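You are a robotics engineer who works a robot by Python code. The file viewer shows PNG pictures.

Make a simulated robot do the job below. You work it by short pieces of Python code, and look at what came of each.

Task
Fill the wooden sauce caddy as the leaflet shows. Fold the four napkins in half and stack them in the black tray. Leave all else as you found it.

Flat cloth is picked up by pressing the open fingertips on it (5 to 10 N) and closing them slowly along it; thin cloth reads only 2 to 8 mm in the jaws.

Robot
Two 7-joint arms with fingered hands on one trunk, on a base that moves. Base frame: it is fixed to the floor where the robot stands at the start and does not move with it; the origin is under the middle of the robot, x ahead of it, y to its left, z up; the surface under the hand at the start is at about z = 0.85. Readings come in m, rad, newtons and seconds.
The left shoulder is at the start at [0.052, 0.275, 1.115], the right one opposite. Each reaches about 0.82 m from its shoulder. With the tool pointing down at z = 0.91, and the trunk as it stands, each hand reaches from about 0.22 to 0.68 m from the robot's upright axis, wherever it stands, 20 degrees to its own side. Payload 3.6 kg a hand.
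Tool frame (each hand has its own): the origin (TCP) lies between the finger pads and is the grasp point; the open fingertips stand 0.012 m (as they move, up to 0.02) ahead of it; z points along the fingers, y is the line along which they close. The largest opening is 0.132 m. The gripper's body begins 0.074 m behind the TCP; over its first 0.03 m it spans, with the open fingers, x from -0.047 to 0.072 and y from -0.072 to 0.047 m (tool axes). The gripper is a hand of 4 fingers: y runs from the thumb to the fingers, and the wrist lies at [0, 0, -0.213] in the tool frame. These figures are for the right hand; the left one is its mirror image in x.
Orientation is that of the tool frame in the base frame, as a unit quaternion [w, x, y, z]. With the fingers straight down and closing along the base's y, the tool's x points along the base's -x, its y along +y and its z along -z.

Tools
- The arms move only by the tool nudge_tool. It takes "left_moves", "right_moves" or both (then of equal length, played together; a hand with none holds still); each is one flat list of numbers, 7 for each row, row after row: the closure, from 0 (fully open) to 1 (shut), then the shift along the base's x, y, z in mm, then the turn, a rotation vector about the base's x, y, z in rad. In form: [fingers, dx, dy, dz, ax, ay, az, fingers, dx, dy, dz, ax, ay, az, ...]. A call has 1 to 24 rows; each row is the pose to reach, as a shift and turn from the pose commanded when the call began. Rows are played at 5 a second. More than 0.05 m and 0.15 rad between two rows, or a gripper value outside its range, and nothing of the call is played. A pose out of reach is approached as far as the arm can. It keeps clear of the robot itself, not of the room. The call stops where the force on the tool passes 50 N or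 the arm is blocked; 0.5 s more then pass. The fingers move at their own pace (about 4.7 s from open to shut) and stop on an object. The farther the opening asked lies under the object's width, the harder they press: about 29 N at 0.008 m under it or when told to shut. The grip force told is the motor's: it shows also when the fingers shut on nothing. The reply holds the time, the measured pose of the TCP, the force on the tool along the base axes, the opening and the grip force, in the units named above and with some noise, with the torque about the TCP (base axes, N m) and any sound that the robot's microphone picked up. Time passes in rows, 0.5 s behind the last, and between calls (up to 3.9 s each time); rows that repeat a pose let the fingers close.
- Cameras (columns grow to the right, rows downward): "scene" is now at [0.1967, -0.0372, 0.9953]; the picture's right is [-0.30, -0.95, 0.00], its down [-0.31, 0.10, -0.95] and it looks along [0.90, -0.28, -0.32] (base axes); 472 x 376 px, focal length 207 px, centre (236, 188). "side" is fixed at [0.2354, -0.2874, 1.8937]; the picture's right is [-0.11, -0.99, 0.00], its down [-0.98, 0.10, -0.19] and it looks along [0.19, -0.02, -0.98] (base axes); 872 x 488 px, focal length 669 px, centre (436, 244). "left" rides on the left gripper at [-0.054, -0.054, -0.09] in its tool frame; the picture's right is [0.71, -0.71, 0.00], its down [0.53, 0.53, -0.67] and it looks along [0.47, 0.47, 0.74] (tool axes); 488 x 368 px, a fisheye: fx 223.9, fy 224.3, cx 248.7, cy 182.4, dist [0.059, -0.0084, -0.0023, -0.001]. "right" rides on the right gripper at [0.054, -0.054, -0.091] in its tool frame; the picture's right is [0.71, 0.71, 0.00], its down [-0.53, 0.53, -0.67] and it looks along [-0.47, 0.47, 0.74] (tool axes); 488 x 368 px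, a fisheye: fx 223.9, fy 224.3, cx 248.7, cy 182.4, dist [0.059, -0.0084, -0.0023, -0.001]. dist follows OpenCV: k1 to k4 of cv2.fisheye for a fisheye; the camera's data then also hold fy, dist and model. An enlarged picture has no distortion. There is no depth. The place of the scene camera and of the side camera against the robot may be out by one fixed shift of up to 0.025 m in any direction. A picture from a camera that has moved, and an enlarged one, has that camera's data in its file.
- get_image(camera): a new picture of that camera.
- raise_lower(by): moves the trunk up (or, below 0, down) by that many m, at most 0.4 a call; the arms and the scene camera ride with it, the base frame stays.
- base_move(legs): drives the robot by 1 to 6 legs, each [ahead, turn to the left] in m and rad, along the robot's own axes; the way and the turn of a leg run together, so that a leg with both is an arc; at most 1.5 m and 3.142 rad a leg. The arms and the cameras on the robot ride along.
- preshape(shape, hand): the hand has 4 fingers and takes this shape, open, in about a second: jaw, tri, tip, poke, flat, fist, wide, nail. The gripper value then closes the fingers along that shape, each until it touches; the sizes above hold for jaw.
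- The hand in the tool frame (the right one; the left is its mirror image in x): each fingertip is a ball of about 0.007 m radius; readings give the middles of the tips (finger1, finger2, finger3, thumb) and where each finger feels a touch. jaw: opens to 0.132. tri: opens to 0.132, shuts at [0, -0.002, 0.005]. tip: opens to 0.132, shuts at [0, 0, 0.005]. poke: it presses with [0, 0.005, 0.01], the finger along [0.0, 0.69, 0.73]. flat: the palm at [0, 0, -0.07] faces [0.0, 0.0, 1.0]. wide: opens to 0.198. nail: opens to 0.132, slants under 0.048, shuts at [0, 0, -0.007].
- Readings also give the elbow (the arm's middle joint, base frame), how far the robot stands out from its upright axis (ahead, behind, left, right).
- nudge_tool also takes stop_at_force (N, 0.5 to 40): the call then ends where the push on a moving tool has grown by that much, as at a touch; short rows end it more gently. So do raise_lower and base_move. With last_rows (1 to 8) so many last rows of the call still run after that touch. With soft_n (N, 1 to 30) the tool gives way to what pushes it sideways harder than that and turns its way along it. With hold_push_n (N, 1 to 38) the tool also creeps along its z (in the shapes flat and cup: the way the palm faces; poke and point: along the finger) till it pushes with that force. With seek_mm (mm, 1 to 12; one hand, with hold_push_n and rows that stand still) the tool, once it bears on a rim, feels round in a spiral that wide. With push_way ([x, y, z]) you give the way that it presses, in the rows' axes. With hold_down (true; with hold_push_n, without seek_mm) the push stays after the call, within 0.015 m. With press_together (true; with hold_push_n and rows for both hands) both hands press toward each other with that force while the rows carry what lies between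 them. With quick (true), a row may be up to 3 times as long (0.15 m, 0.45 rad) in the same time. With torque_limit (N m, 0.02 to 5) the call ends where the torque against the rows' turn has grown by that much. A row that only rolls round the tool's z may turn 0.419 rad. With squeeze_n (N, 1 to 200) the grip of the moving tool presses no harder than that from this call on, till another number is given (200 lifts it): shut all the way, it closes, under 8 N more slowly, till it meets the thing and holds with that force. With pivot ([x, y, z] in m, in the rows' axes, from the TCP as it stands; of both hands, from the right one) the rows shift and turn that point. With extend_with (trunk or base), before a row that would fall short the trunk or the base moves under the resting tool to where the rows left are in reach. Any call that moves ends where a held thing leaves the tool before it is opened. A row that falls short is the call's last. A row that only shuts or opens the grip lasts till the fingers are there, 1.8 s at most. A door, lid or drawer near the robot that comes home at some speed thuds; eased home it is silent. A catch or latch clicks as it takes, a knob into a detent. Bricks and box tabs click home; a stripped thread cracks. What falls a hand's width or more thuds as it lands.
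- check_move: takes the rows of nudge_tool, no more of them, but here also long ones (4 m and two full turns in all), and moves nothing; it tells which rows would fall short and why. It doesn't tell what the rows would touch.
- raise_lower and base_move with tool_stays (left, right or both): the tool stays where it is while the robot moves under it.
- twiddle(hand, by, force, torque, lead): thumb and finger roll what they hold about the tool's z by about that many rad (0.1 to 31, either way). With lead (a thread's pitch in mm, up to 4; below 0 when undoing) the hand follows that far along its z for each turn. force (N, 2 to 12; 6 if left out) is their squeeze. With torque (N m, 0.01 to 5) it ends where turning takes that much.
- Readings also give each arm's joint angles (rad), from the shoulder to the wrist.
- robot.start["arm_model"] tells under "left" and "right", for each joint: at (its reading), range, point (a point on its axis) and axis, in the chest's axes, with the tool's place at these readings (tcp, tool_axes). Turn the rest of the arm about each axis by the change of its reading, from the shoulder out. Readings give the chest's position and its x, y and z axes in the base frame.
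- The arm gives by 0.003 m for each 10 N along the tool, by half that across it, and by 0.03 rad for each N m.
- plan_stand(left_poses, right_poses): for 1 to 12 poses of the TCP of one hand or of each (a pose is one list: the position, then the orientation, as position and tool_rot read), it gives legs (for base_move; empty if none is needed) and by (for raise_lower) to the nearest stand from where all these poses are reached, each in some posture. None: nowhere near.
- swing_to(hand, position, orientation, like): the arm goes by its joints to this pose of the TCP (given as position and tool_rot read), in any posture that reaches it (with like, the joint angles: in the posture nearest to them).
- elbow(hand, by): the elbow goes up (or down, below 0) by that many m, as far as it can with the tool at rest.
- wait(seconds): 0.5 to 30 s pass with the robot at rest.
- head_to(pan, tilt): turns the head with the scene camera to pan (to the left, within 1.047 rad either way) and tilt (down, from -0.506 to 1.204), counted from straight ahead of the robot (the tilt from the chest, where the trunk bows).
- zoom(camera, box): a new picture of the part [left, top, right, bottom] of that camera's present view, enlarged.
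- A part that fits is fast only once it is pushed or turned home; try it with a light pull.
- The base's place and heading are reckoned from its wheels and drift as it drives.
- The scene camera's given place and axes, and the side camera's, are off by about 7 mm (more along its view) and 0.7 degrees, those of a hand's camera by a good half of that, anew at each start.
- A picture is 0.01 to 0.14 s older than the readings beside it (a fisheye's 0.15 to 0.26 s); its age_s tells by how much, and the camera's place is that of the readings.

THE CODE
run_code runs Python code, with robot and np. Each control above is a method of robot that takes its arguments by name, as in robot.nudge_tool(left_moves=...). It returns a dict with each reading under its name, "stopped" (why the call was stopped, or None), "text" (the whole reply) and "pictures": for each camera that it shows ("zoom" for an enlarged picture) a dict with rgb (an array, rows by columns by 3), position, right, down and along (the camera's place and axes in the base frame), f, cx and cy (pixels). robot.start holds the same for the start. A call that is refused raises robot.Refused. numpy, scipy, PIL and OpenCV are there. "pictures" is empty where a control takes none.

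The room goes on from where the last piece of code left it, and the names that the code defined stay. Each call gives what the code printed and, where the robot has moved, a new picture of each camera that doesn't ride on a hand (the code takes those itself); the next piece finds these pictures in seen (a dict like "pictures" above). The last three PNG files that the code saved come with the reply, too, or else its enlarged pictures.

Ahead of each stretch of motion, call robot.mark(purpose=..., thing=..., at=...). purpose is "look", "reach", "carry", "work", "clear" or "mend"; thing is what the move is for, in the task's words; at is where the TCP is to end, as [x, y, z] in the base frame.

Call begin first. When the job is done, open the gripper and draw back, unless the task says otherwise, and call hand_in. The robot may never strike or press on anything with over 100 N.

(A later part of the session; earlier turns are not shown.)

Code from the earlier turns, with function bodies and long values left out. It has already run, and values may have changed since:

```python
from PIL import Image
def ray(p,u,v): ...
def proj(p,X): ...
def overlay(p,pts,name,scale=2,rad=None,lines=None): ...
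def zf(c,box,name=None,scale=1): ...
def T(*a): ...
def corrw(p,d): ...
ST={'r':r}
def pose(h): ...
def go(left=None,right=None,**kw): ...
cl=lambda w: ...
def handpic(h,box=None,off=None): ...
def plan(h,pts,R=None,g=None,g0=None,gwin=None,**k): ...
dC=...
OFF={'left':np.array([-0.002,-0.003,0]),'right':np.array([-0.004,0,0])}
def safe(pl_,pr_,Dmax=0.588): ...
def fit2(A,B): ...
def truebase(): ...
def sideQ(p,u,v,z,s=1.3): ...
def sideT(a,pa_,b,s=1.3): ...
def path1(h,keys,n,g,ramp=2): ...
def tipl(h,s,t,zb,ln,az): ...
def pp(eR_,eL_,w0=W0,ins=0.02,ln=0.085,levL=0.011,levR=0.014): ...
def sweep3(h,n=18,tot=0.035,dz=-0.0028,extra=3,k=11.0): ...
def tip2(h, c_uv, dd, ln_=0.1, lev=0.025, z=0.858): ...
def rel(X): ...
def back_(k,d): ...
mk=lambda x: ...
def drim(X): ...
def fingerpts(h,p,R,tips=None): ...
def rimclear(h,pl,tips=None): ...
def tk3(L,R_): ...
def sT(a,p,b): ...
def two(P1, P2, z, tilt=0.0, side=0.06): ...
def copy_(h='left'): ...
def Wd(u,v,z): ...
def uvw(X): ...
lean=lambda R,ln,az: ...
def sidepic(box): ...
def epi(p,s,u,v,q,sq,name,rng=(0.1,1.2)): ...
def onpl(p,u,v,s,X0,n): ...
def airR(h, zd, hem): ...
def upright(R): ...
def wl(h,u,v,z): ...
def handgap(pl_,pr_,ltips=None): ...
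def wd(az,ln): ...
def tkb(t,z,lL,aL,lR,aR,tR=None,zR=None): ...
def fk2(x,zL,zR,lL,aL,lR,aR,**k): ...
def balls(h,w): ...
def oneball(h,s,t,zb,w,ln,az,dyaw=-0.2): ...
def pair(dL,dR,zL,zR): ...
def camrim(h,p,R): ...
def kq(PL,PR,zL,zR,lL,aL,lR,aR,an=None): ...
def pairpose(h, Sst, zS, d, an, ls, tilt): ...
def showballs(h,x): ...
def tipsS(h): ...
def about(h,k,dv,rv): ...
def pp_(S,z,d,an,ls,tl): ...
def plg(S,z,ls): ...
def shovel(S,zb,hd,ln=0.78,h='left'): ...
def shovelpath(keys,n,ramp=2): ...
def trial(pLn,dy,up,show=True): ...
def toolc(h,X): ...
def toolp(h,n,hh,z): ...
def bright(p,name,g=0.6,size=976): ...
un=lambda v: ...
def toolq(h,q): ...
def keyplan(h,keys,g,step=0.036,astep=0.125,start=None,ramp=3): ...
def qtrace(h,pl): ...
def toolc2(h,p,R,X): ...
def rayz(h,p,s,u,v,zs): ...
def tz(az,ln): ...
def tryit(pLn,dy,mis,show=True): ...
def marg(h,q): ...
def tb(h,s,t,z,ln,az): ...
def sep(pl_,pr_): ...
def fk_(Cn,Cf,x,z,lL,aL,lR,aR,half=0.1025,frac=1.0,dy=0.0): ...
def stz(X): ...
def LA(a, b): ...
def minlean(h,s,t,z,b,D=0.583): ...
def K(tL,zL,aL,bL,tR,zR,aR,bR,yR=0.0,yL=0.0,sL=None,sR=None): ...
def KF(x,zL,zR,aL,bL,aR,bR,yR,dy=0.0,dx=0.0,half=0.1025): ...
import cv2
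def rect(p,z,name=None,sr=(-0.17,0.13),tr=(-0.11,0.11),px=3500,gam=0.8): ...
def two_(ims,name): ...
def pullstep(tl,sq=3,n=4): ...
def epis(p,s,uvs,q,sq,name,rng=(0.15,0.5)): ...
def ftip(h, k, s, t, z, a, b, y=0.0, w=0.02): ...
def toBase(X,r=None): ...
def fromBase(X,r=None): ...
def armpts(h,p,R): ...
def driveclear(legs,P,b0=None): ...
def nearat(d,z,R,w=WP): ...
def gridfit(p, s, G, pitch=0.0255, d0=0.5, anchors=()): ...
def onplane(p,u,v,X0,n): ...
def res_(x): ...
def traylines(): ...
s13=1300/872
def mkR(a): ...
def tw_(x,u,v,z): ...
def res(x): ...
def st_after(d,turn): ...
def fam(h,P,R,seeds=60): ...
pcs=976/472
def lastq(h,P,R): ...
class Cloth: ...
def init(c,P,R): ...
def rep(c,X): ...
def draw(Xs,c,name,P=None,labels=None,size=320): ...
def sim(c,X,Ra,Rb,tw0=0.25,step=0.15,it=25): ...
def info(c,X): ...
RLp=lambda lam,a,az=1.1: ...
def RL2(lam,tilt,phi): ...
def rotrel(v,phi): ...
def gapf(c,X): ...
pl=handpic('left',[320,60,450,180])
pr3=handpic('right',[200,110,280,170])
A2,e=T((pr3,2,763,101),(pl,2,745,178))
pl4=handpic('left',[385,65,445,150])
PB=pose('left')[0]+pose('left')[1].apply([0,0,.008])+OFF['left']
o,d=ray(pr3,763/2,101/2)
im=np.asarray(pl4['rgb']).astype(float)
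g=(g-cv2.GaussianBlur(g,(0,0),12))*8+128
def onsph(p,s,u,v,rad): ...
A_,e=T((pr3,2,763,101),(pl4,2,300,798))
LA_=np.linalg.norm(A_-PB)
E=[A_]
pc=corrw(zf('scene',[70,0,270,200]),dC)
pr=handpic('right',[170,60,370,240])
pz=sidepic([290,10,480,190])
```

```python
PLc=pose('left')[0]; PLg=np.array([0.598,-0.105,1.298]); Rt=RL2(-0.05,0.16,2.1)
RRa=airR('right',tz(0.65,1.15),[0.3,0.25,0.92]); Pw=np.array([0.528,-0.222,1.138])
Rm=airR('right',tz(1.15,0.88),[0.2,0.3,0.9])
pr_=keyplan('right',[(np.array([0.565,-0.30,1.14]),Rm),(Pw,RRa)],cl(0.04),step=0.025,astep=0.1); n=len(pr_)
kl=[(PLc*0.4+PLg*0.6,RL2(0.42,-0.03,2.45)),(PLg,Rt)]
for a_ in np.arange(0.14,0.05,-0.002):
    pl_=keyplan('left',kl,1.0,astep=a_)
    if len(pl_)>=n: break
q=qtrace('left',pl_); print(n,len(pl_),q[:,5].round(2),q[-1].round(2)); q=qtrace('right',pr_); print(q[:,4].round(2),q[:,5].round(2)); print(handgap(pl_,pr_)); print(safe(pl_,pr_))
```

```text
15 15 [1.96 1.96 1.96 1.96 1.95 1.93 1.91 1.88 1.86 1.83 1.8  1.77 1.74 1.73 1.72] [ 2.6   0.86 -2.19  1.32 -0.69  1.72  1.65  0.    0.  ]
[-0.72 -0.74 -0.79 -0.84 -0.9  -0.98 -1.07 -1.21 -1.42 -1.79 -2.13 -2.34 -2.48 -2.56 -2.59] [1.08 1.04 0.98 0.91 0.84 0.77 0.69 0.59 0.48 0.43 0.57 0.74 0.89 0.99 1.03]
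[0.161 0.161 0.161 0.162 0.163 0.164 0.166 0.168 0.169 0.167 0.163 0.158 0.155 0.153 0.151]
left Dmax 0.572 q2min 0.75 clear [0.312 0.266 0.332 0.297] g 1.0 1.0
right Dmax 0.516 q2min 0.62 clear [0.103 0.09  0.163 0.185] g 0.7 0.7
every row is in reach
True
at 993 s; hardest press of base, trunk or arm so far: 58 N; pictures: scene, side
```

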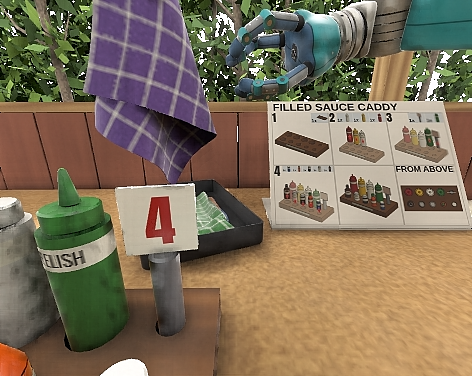

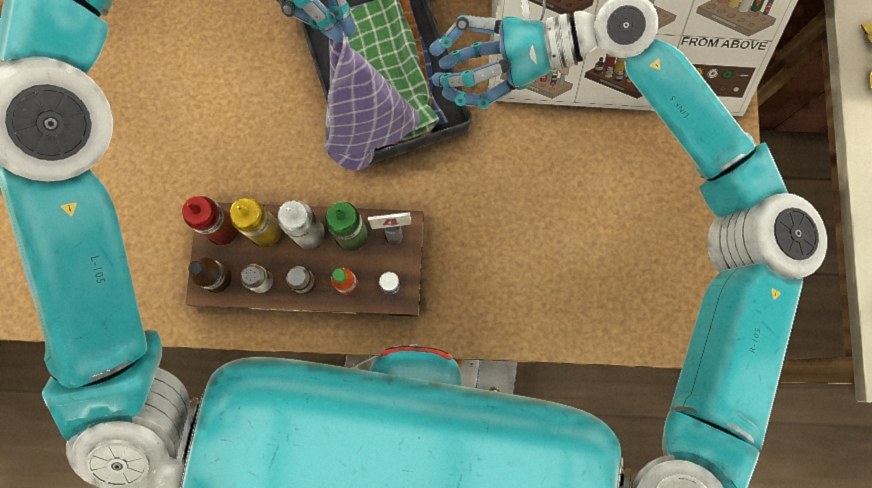

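```python
PLg=np.array([0.595,-0.10,1.298]); Rt=RL2(-0.08,0.28,2.25)
kl=[(PLc*0.4+PLg*0.6,RL2(0.40,0.0,2.5)),(PLg,Rt)]
for a_ in np.arange(0.14,0.05,-0.002):
    pl_=keyplan('left',kl,1.0,astep=a_)
    if len(pl_)>=n: break
q=qtrace('left',pl_); print(n,len(pl_),q[:,5].round(2),q[-1].round(2))
if len(pl_)==n and safe(pl_,pr_):
    robot.mark(purpose='reach',thing='purple napkin (second corner)',at=list(Pw.round(3)))
    r=go(pl_,pr_); r=robot.wait(seconds=1.0); ST['r']=r
    pr=handpic('right',[160,60,340,240]); pc=corrw(zf('scene',[40,0,240,200]),dC); pz=sidepic([210,0,400,170])
    bright(pz,'a.png',0.7,1300); bright(pr,'b.png',0.7); bright(pc,'c.png',0.7)
```

```text
15 15 [1.96 1.96 1.95 1.94 1.93 1.91 1.89 1.87 1.85 1.84 1.82 1.8  1.78 1.77 1.77] [ 2.63  0.77 -2.29  1.29 -0.67  1.77  1.75  0.    0.  ]
left Dmax 0.572 q2min 0.75 clear [0.311 0.264 0.332 0.298] g 1.0 1.0
right Dmax 0.516 q2min 0.62 clear [0.103 0.09  0.163 0.185] g 0.7 0.7
every row is in reach
left t 996.7 pos [0.5944, -0.1003, 1.2985] zdir [ 0.018  0.288 -0.957] yaw 2.538 F [0.0, 0.3, 0.3] w 0.0 grip 24.7 q [2.611, 0.787, -2.227, 1.288, -0.709, 1.801, 1.777]
right t 996.7 pos [0.5283, -0.2224, 1.1381] zdir [ 0.726  0.556 -0.405] yaw 1.049 F [-0.7, 0.0, -1.0] w 0.0397 grip 0.1 q [1.806, 0.641, -1.407, 2.241, -2.588, 1.049, 2.37]
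left joints allow a turn about the tool's z of: [4.887, -1.396]
right joints allow a turn about the tool's z of: [1.745, -6.109]
hardest press of base, trunk or arm so far: 58 N
stops so far: 2
at 999 s; hardest press of base, trunk or arm so far: 58 N; pictures: scene, side, a.png, b.png, c.png
```

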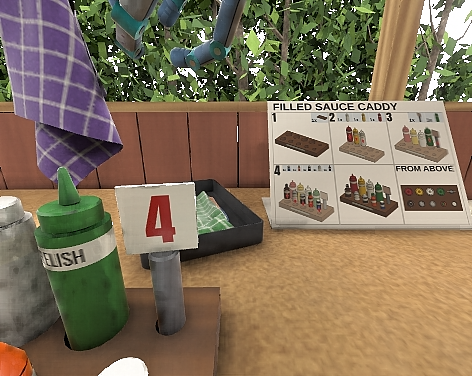

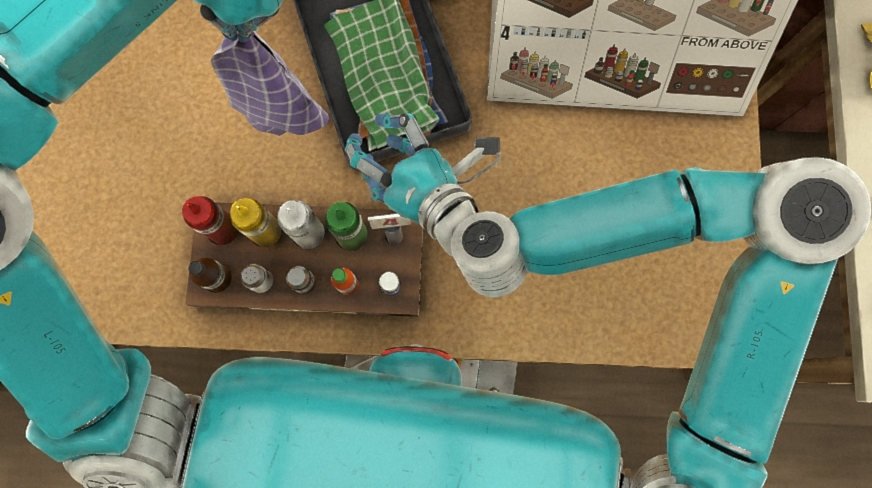

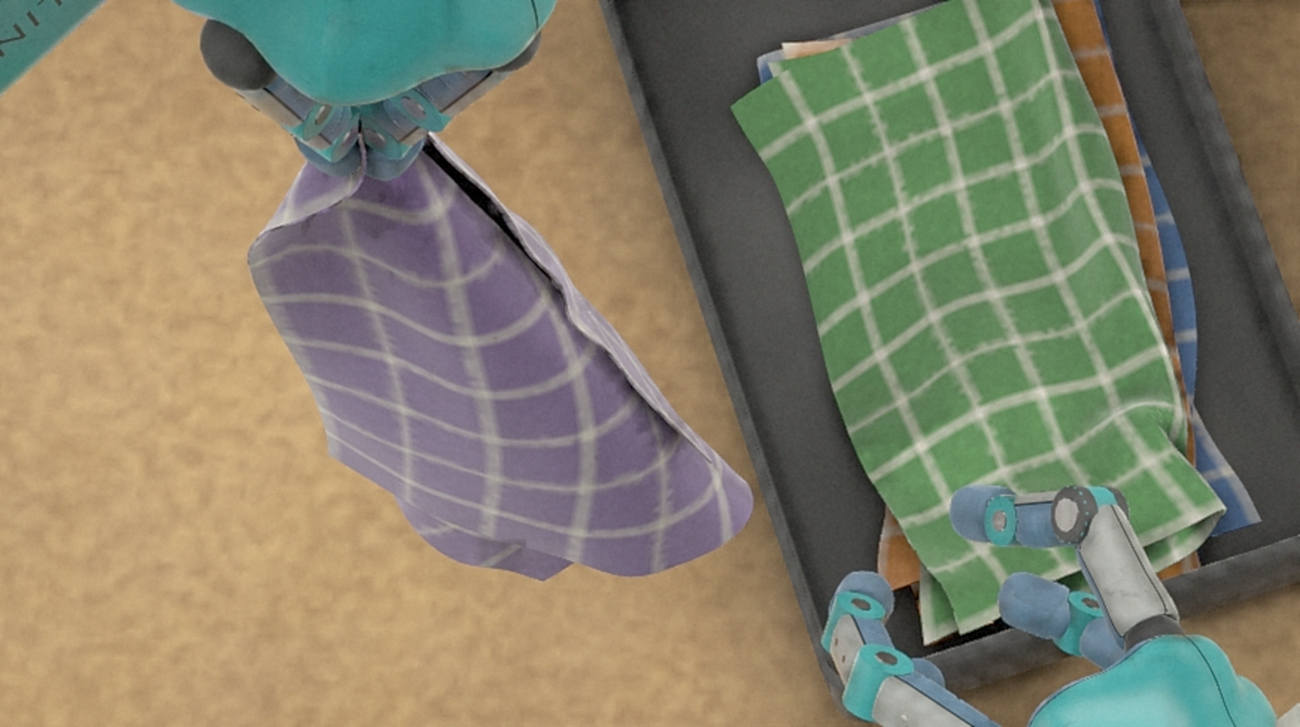

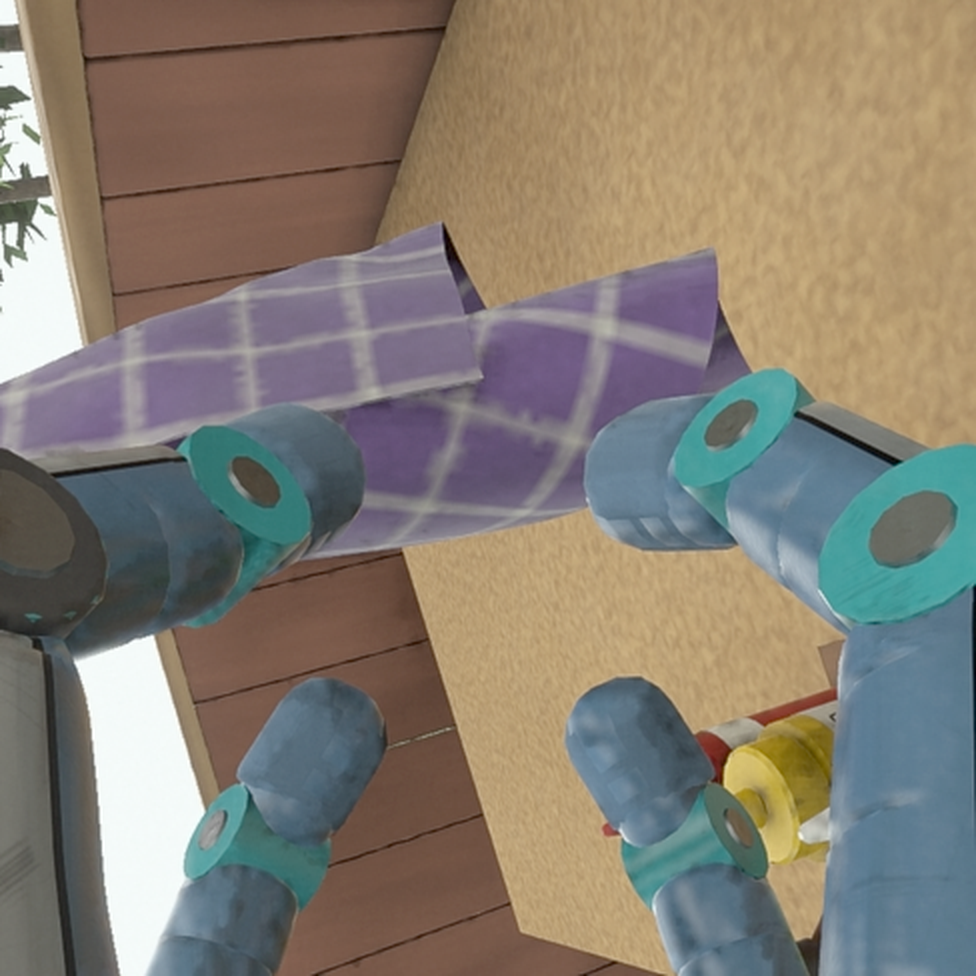

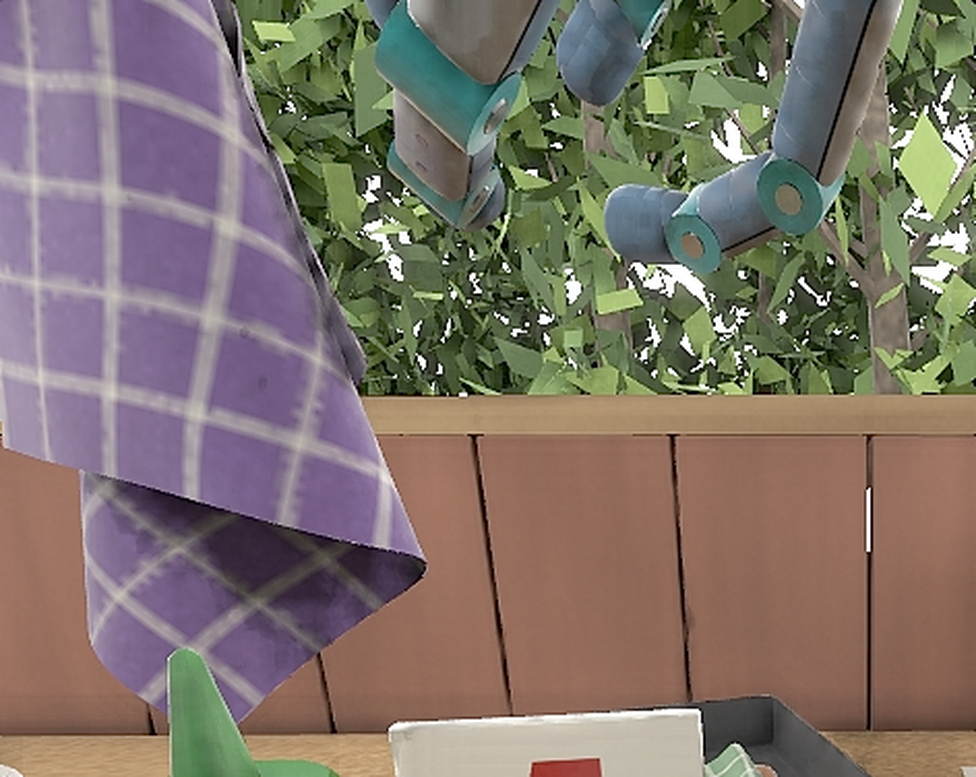

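```python
A_,e=T((pr,2,481,378),(pz,s13,716,462)); print('A',A_,e,T((pr,2,481,378),(pc,pcs,363,355)))
pc2=corrw(zf('scene',[70,30,150,120]),dC); pz2=sidepic([260,60,340,140]); pr2=handpic('right',[190,100,290,180])
H=[(481,378),(370,398),(137,440),(465,315),(456,272),(443,225)]
epis(pr,2,H,pc2,pcs,'a.png',rng=(0.12,0.3)); epis(pr,2,H,pz2,s13,'b.png',rng=(0.12,0.3)); bright(pr2,'c.png',0.7)
```

```text
A [ 0.5879 -0.1529  1.0972] [0.3 0.3] (array([ 0.5897, -0.1485,  1.0964]), array([1., 1.]))
at 999 s; hardest press of base, trunk or arm so far: 58 N; pictures: a.png, b.png, c.png
```

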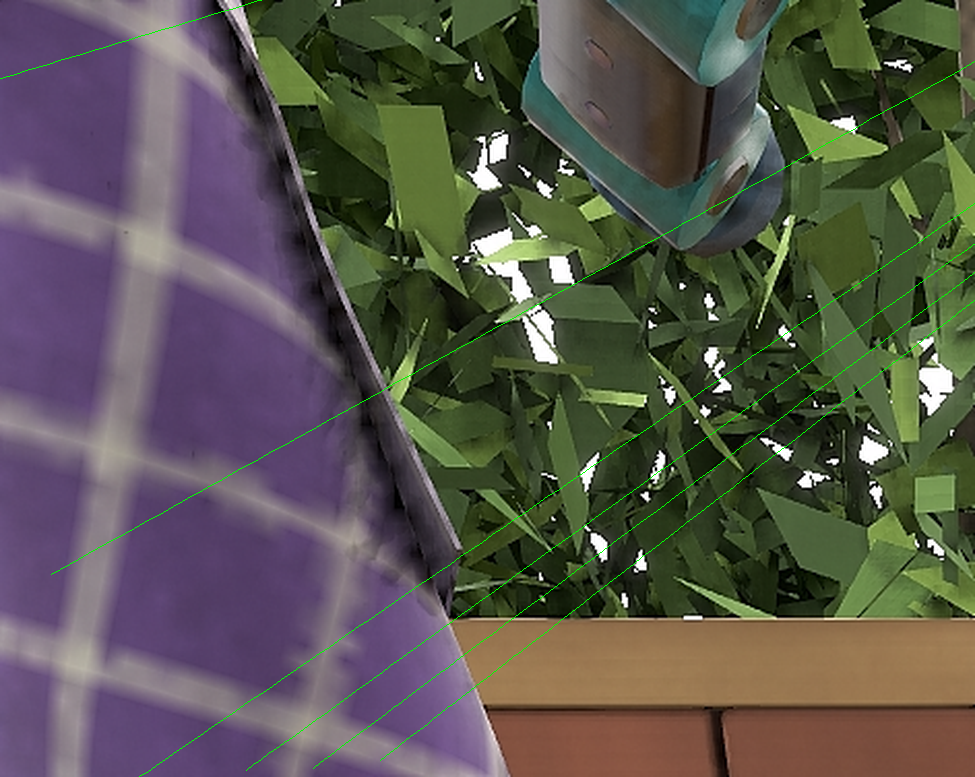

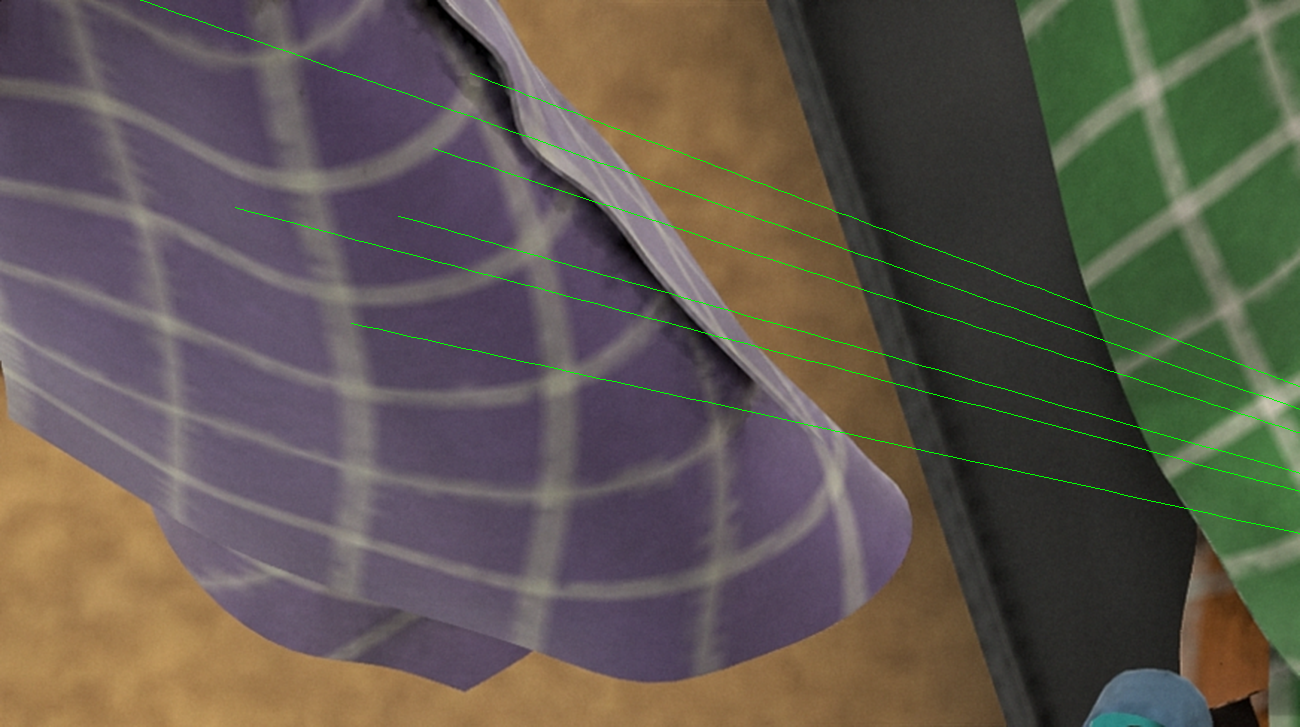

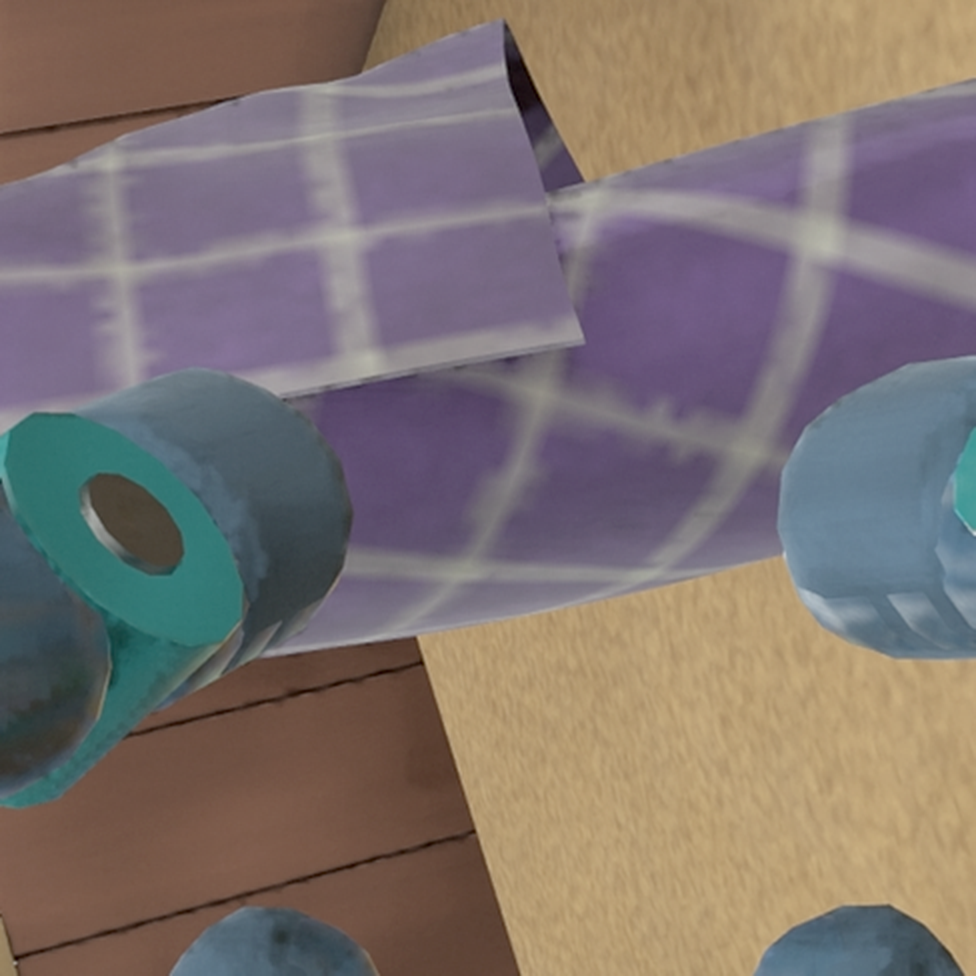

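```python
A_,e=T((pr2,2,584,343),(pc2,pcs,460,550),(pz2,s13,838,432)); print('A',A_,e)
H1,e=T((pr2,2,372,380),(pc2,pcs,385,390)); print(H1,e); H2,e=T((pr,2,137,440),(pc2,pcs,222,8)); print(H2,e)
S1,e=T((pr2,2,550,207),(pz2,s13,715,310)); print(S1,e); S2,e=T((pr2,2,520,112),(pz2,s13,665,222)); print(S2,e)
sd=un(S1-A_); hm=un(H1-A_); print('angle',np.arccos(sd@hm),np.linalg.norm(S1-A_),np.linalg.norm(H1-A_)); sd=un(sd-hm*(hm@sd)); nn_=np.cross(sd,hm); print(sd,hm,nn_,np.arctan2(sd[1],sd[0]))
FA=np.array([sd,hm,nn_])
for X in (H2,S2): print((FA@(X-A_)).round(3))
for a,b,c_ in (((543,400),(355,540),(718,430)),((822,238),(480,790),(835,483)),((752,447),(310,725),(714,575)),((470,572),(112,455),(555,497)),((597,203),None,(825,420))):
    args=[(pr2,2,*a),(pz2,s13,*c_)]+([(pc2,pcs,*b)] if b and b[1]<770 else []); X,e=T(*args); print(X.round(3),e,'side,hem,n',(FA@(X-A_)).round(3))
X,e=T((pc2,pcs,150,248),(pz2,s13,556,385)); print(e,(FA@(X-A_)).round(3))
```

```text
A [ 0.5876 -0.1499  1.0952] [1.  2.7 3.1]
[ 0.5926 -0.1387  1.1149] [0.2 0.2]
[ 0.603  -0.122   1.1612] [0.2 0.2]
[ 0.6101 -0.1347  1.0882] [0.4 0.4]
[ 0.6256 -0.1272  1.0845] [0.1 0.1]
angle 1.3447665625572451 0.028035679286000797 0.023257514539653582
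[ 0.7742  0.4458 -0.4493] [0.2129 0.4851 0.8481] [ 0.596  -0.7523  0.2807] 0.5224110127956586
[-0.005  0.073  0.007]
[0.044 0.01  0.003]
[ 0.589 -0.135  1.096] [0.6 1.9 1.5] side,hem,n [ 0.007  0.008 -0.01 ]
[ 0.594 -0.147  1.065] [0.1 0.1] side,hem,n [ 0.02  -0.023 -0.006]
[ 0.579 -0.13   1.072] [1.  1.4 1.5] side,hem,n [ 0.012 -0.012 -0.027]
[ 0.577 -0.114  1.104] [0.6 1.9 2.2] side,hem,n [ 0.004  0.022 -0.031]
[ 0.597 -0.151  1.089] [3.7 3.7] side,hem,n [ 0.01  -0.003  0.005]
[1.4 1.4] [-0.006  0.041 -0.016]
at 999 s; hardest press of base, trunk or arm so far: 58 N; pictures: none, as the robot has not moved
```

```python
for az,ln in ((0.62,1.2),(0.7,1.22),(0.75,1.25)):
    Rg=airR('right',tz(az,ln),hm); B=A_+0.020*sd+0.015*hm+0.003*nn_; Pg=B-Rg.apply([0,0,0.005])-OFF['right']; zz_=un(sd*0.95+hm*0.1-nn_*0.1)
    pr_=plan('right',[Pg-0.05*zz_,Pg],Rg,cl(0.04),step=0.012,rad_=0.02,rwin=(0,0.6)); q=qtrace('right',pr_); print(az,ln,len(pr_),q[-1].round(3),(FA@Rg.apply([0,0,1])).round(2)); print([(FA@(Pg+OFF['right']+Rg.apply(b)-A_)).round(3) for b in balls('right',0.04)]); safe(None,pr_)
```

```text
0.62 1.2 13 [ 1.833  0.324 -1.54   1.776 -2.722  0.899  2.187  0.     0.   ] [ 0.99  0.12 -0.06]
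[array([ 0.023, -0.004,  0.022]), array([ 0.021, -0.004, -0.016]), array([ 0.017,  0.034, -0.016]), array([0.019, 0.034, 0.022])]
right Dmax 0.424 q2min 0.32 clear [0.072 0.063 0.157 0.106] g 0.7 0.7
every row is in reach
0.7 1.22 13 [ 1.791  0.358 -1.529  1.781 -2.771  0.805  2.183  0.     0.   ] [ 0.98  0.15 -0.12]
[array([ 0.025, -0.004,  0.022]), array([ 0.021, -0.004, -0.016]), array([ 0.015,  0.034, -0.016]), array([0.019, 0.034, 0.022])]
right Dmax 0.423 q2min 0.36 clear [0.074 0.064 0.157 0.102] g 0.7 0.7
every row is in reach
0.75 1.25 13 [ 1.7    0.372 -1.466  1.784 -2.812  0.766  2.112  0.     0.001] [ 0.97  0.19 -0.16]
[array([ 0.027, -0.004,  0.021]), array([ 0.021, -0.004, -0.016]), array([ 0.013,  0.034, -0.015]), array([0.019, 0.034, 0.022])]
right Dmax 0.422 q2min 0.37 clear [0.074 0.064 0.156 0.097] g 0.7 0.7
every row is in reach
at 999 s; hardest press of base, trunk or arm so far: 58 N; pictures: scene, side
```

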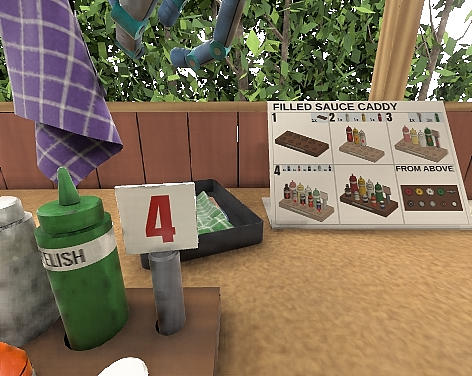

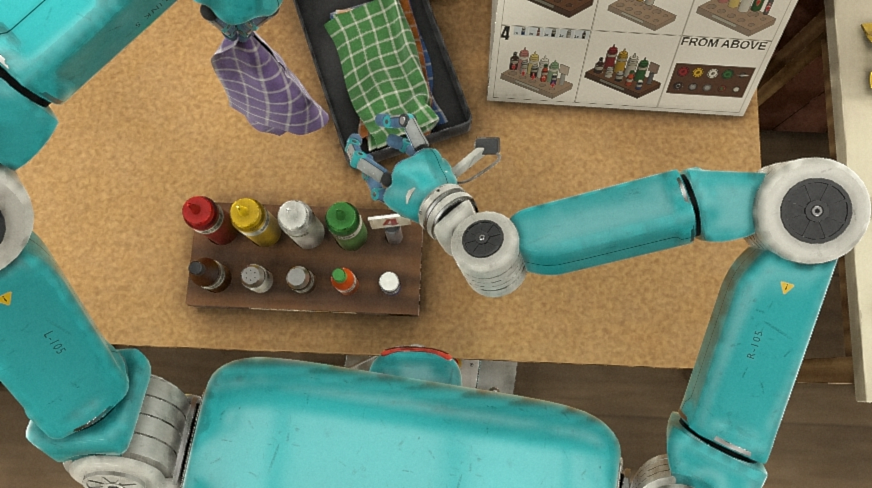

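```python
Rg=airR('right',tz(0.65,1.22),hm); B=A_+0.021*sd+0.015*hm+0.003*nn_; Pg=B-Rg.apply([0,0,0.005])-OFF['right']
pr_=plan('right',[Pg-0.05*zz_,Pg],Rg,cl(0.04),step=0.012,rad_=0.02,rwin=(0,0.6))
def look3():
    global pr,pc,pz
    pr=handpic('right',[180,100,320,240]); pc=corrw(zf('scene',[40,0,200,160]),dC); pz=sidepic([230,20,370,160])
    bright(pz,'a.png',0.7,1300); bright(pr,'b.png',0.7); bright(pc,'c.png',0.7)
if safe(None,pr_):
    robot.mark(purpose='reach',thing='purple napkin (second corner)',at=list(Pg.round(3)))
    r=go(None,pr_); look3()
```

```text
right Dmax 0.424 q2min 0.33 clear [0.072 0.063 0.156 0.102] g 0.7 0.7
every row is in reach
right t 1001.4 pos [0.6085, -0.138, 1.101] zdir [ 0.752  0.564 -0.341] yaw 1.185 F [-0.6, 0.3, -1.1] w 0.0397 grip 0.0 q [1.817, 0.332, -1.539, 1.784, -2.766, 0.88, 2.203]
right joints allow a turn about the tool's z of: [1.745, -5.76]
hardest press of base, trunk or arm so far: 58 N
stops so far: 2
at 1002 s; hardest press of base, trunk or arm so far: 58 N; pictures: scene, side, a.png, b.png, c.png
```

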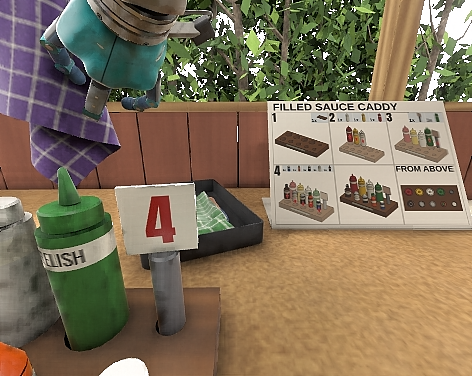

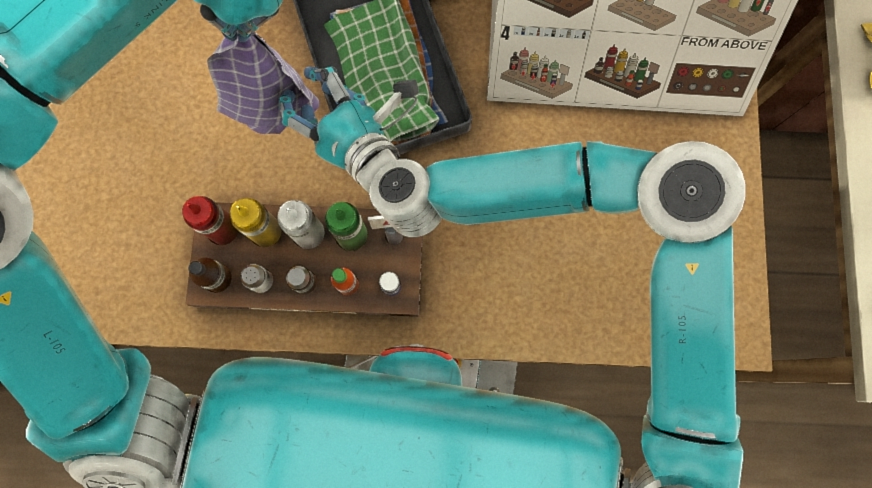

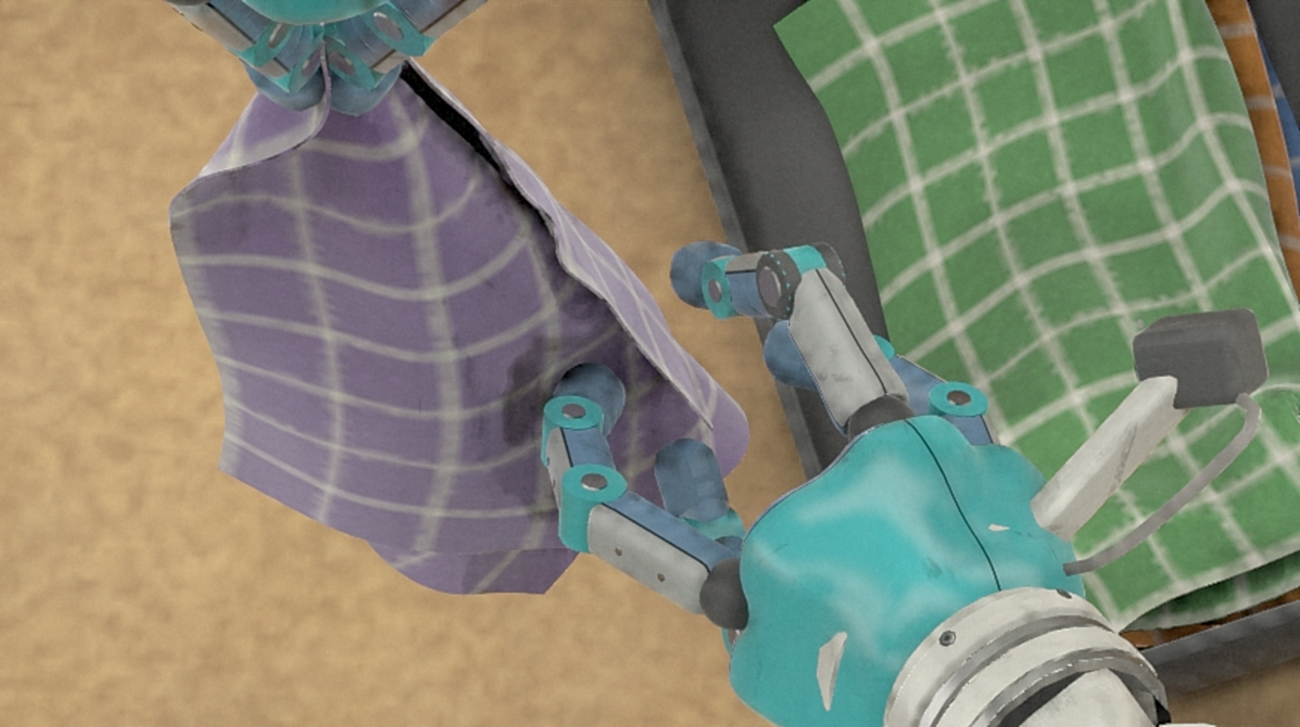

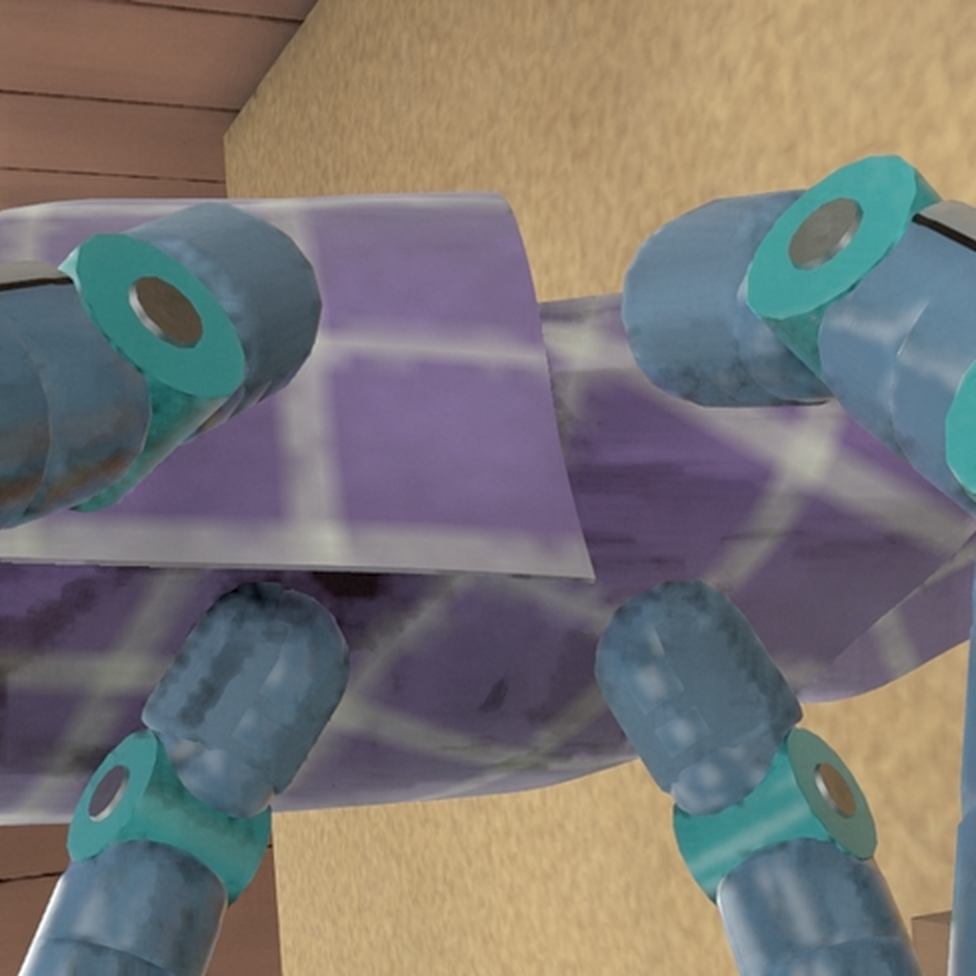

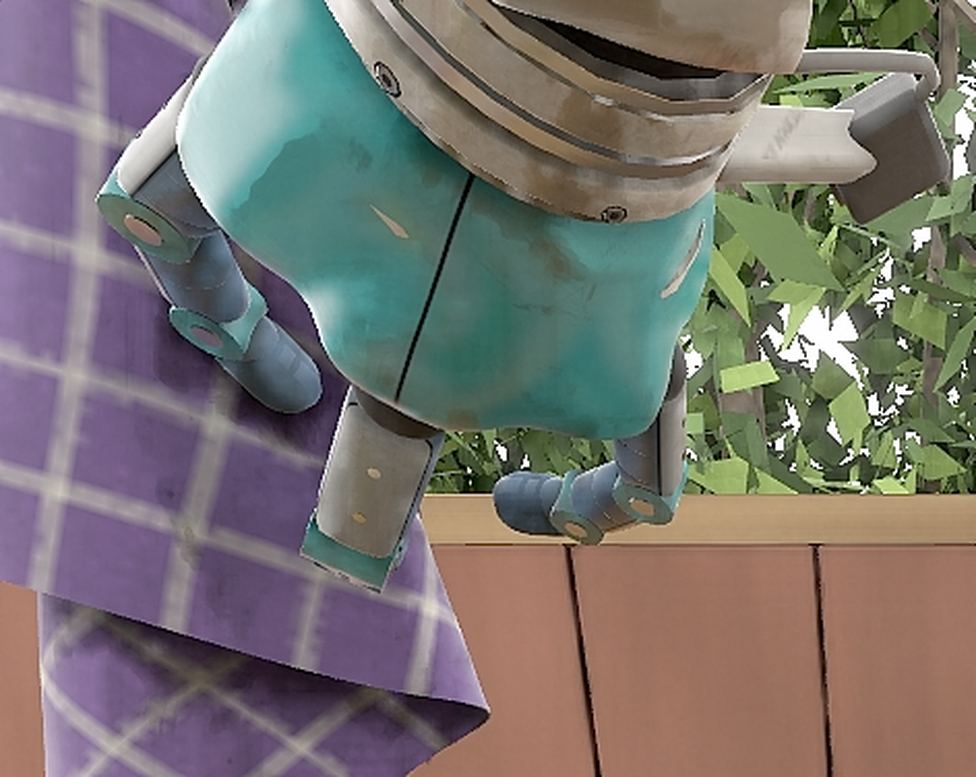

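```python
A2,e=T((pr,2,595,581),(pz,s13,712,428)); print(A2,e,'tool (n,h,z)',toolc('right',A2),'moved',(FA@(A2-A_)).round(3))
for b in balls('right',0.04): print((proj(pr,pose('right')[0]+OFF['right']+pose('right')[1].apply(b))*2).round(),(proj(pz,pose('right')[0]+OFF['right']+pose('right')[1].apply(b))*s13).round())
pz2=sidepic([275,70,335,130]); epis(pr,2,[(595,581),(325,568),(545,358),(320,343),(575,340),(460,585),(345,700),(810,455)],pz2,s13,'a.png',rng=(0.09,0.2))
print(ST['r']['right_fingertips'])
```

```text
[ 0.6002 -0.1408  1.0912] [2.1 2.1] tool (n,h,z) [-0.003  0.011 -0.001] moved [ 0.016  0.004 -0.   ]
[732. 329.] [779. 352.]
[687. 679.] [673. 469.]
[277. 681.] [577. 397.]
[227. 332.] [687. 276.]
[[0.0266, 0.0, 0.0048], [-0.0002, 0.0261, 0.0045], [-0.0264, -0.0005, 0.0047], [-0.0001, -0.0259, 0.0052]]
at 1002 s; hardest press of base, trunk or arm so far: 58 N; pictures: a.png
```

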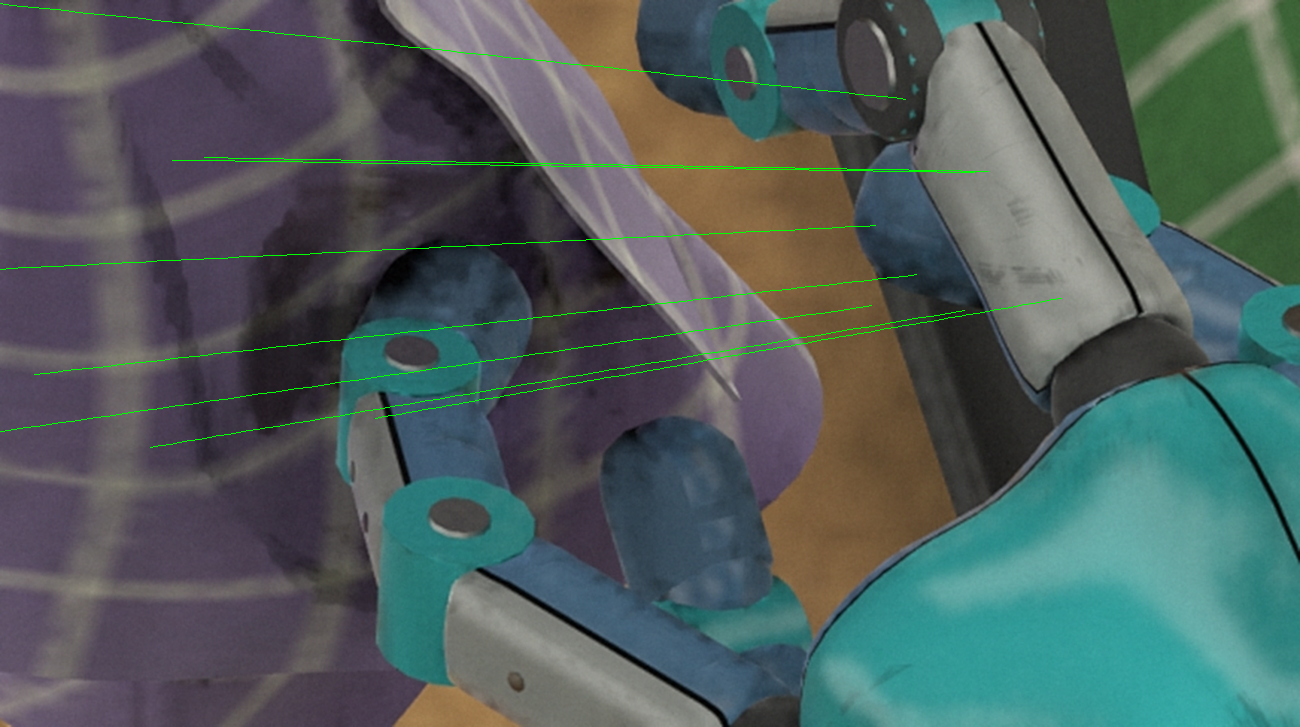

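```python
p0,R0=pose('right')
Pn=p0-0.012*hm+0.024*nn_+0.004*sd
pr_=plan('right',[p0-0.010*hm+0.006*nn_+0.002*sd,Pn],R0,cl(0.026),step=0.005,rad_=0.006)
if safe(None,pr_):
    robot.mark(purpose='reach',thing='purple napkin (second corner)',at=list(Pn.round(3)))
    r=go(None,pr_); look3()
```

```text
right Dmax 0.423 q2min 0.33 clear [0.069 0.065 0.156 0.095] g 0.8 0.8
every row is in reach
right t 1004.2 pos [0.6237, -0.16, 1.0954] zdir [ 0.753  0.563 -0.341] yaw 1.182 F [-0.7, 0.5, -1.1] w 0.0269 grip 0.1 q [1.791, 0.386, -1.562, 1.785, -2.793, 0.824, 2.199]
right joints allow a turn about the tool's z of: [1.92, -5.585]
hardest press of base, trunk or arm so far: 58 N
stops so far: 2
at 1005 s; hardest press of base, trunk or arm so far: 58 N; pictures: scene, side, a.png, b.png, c.png
```

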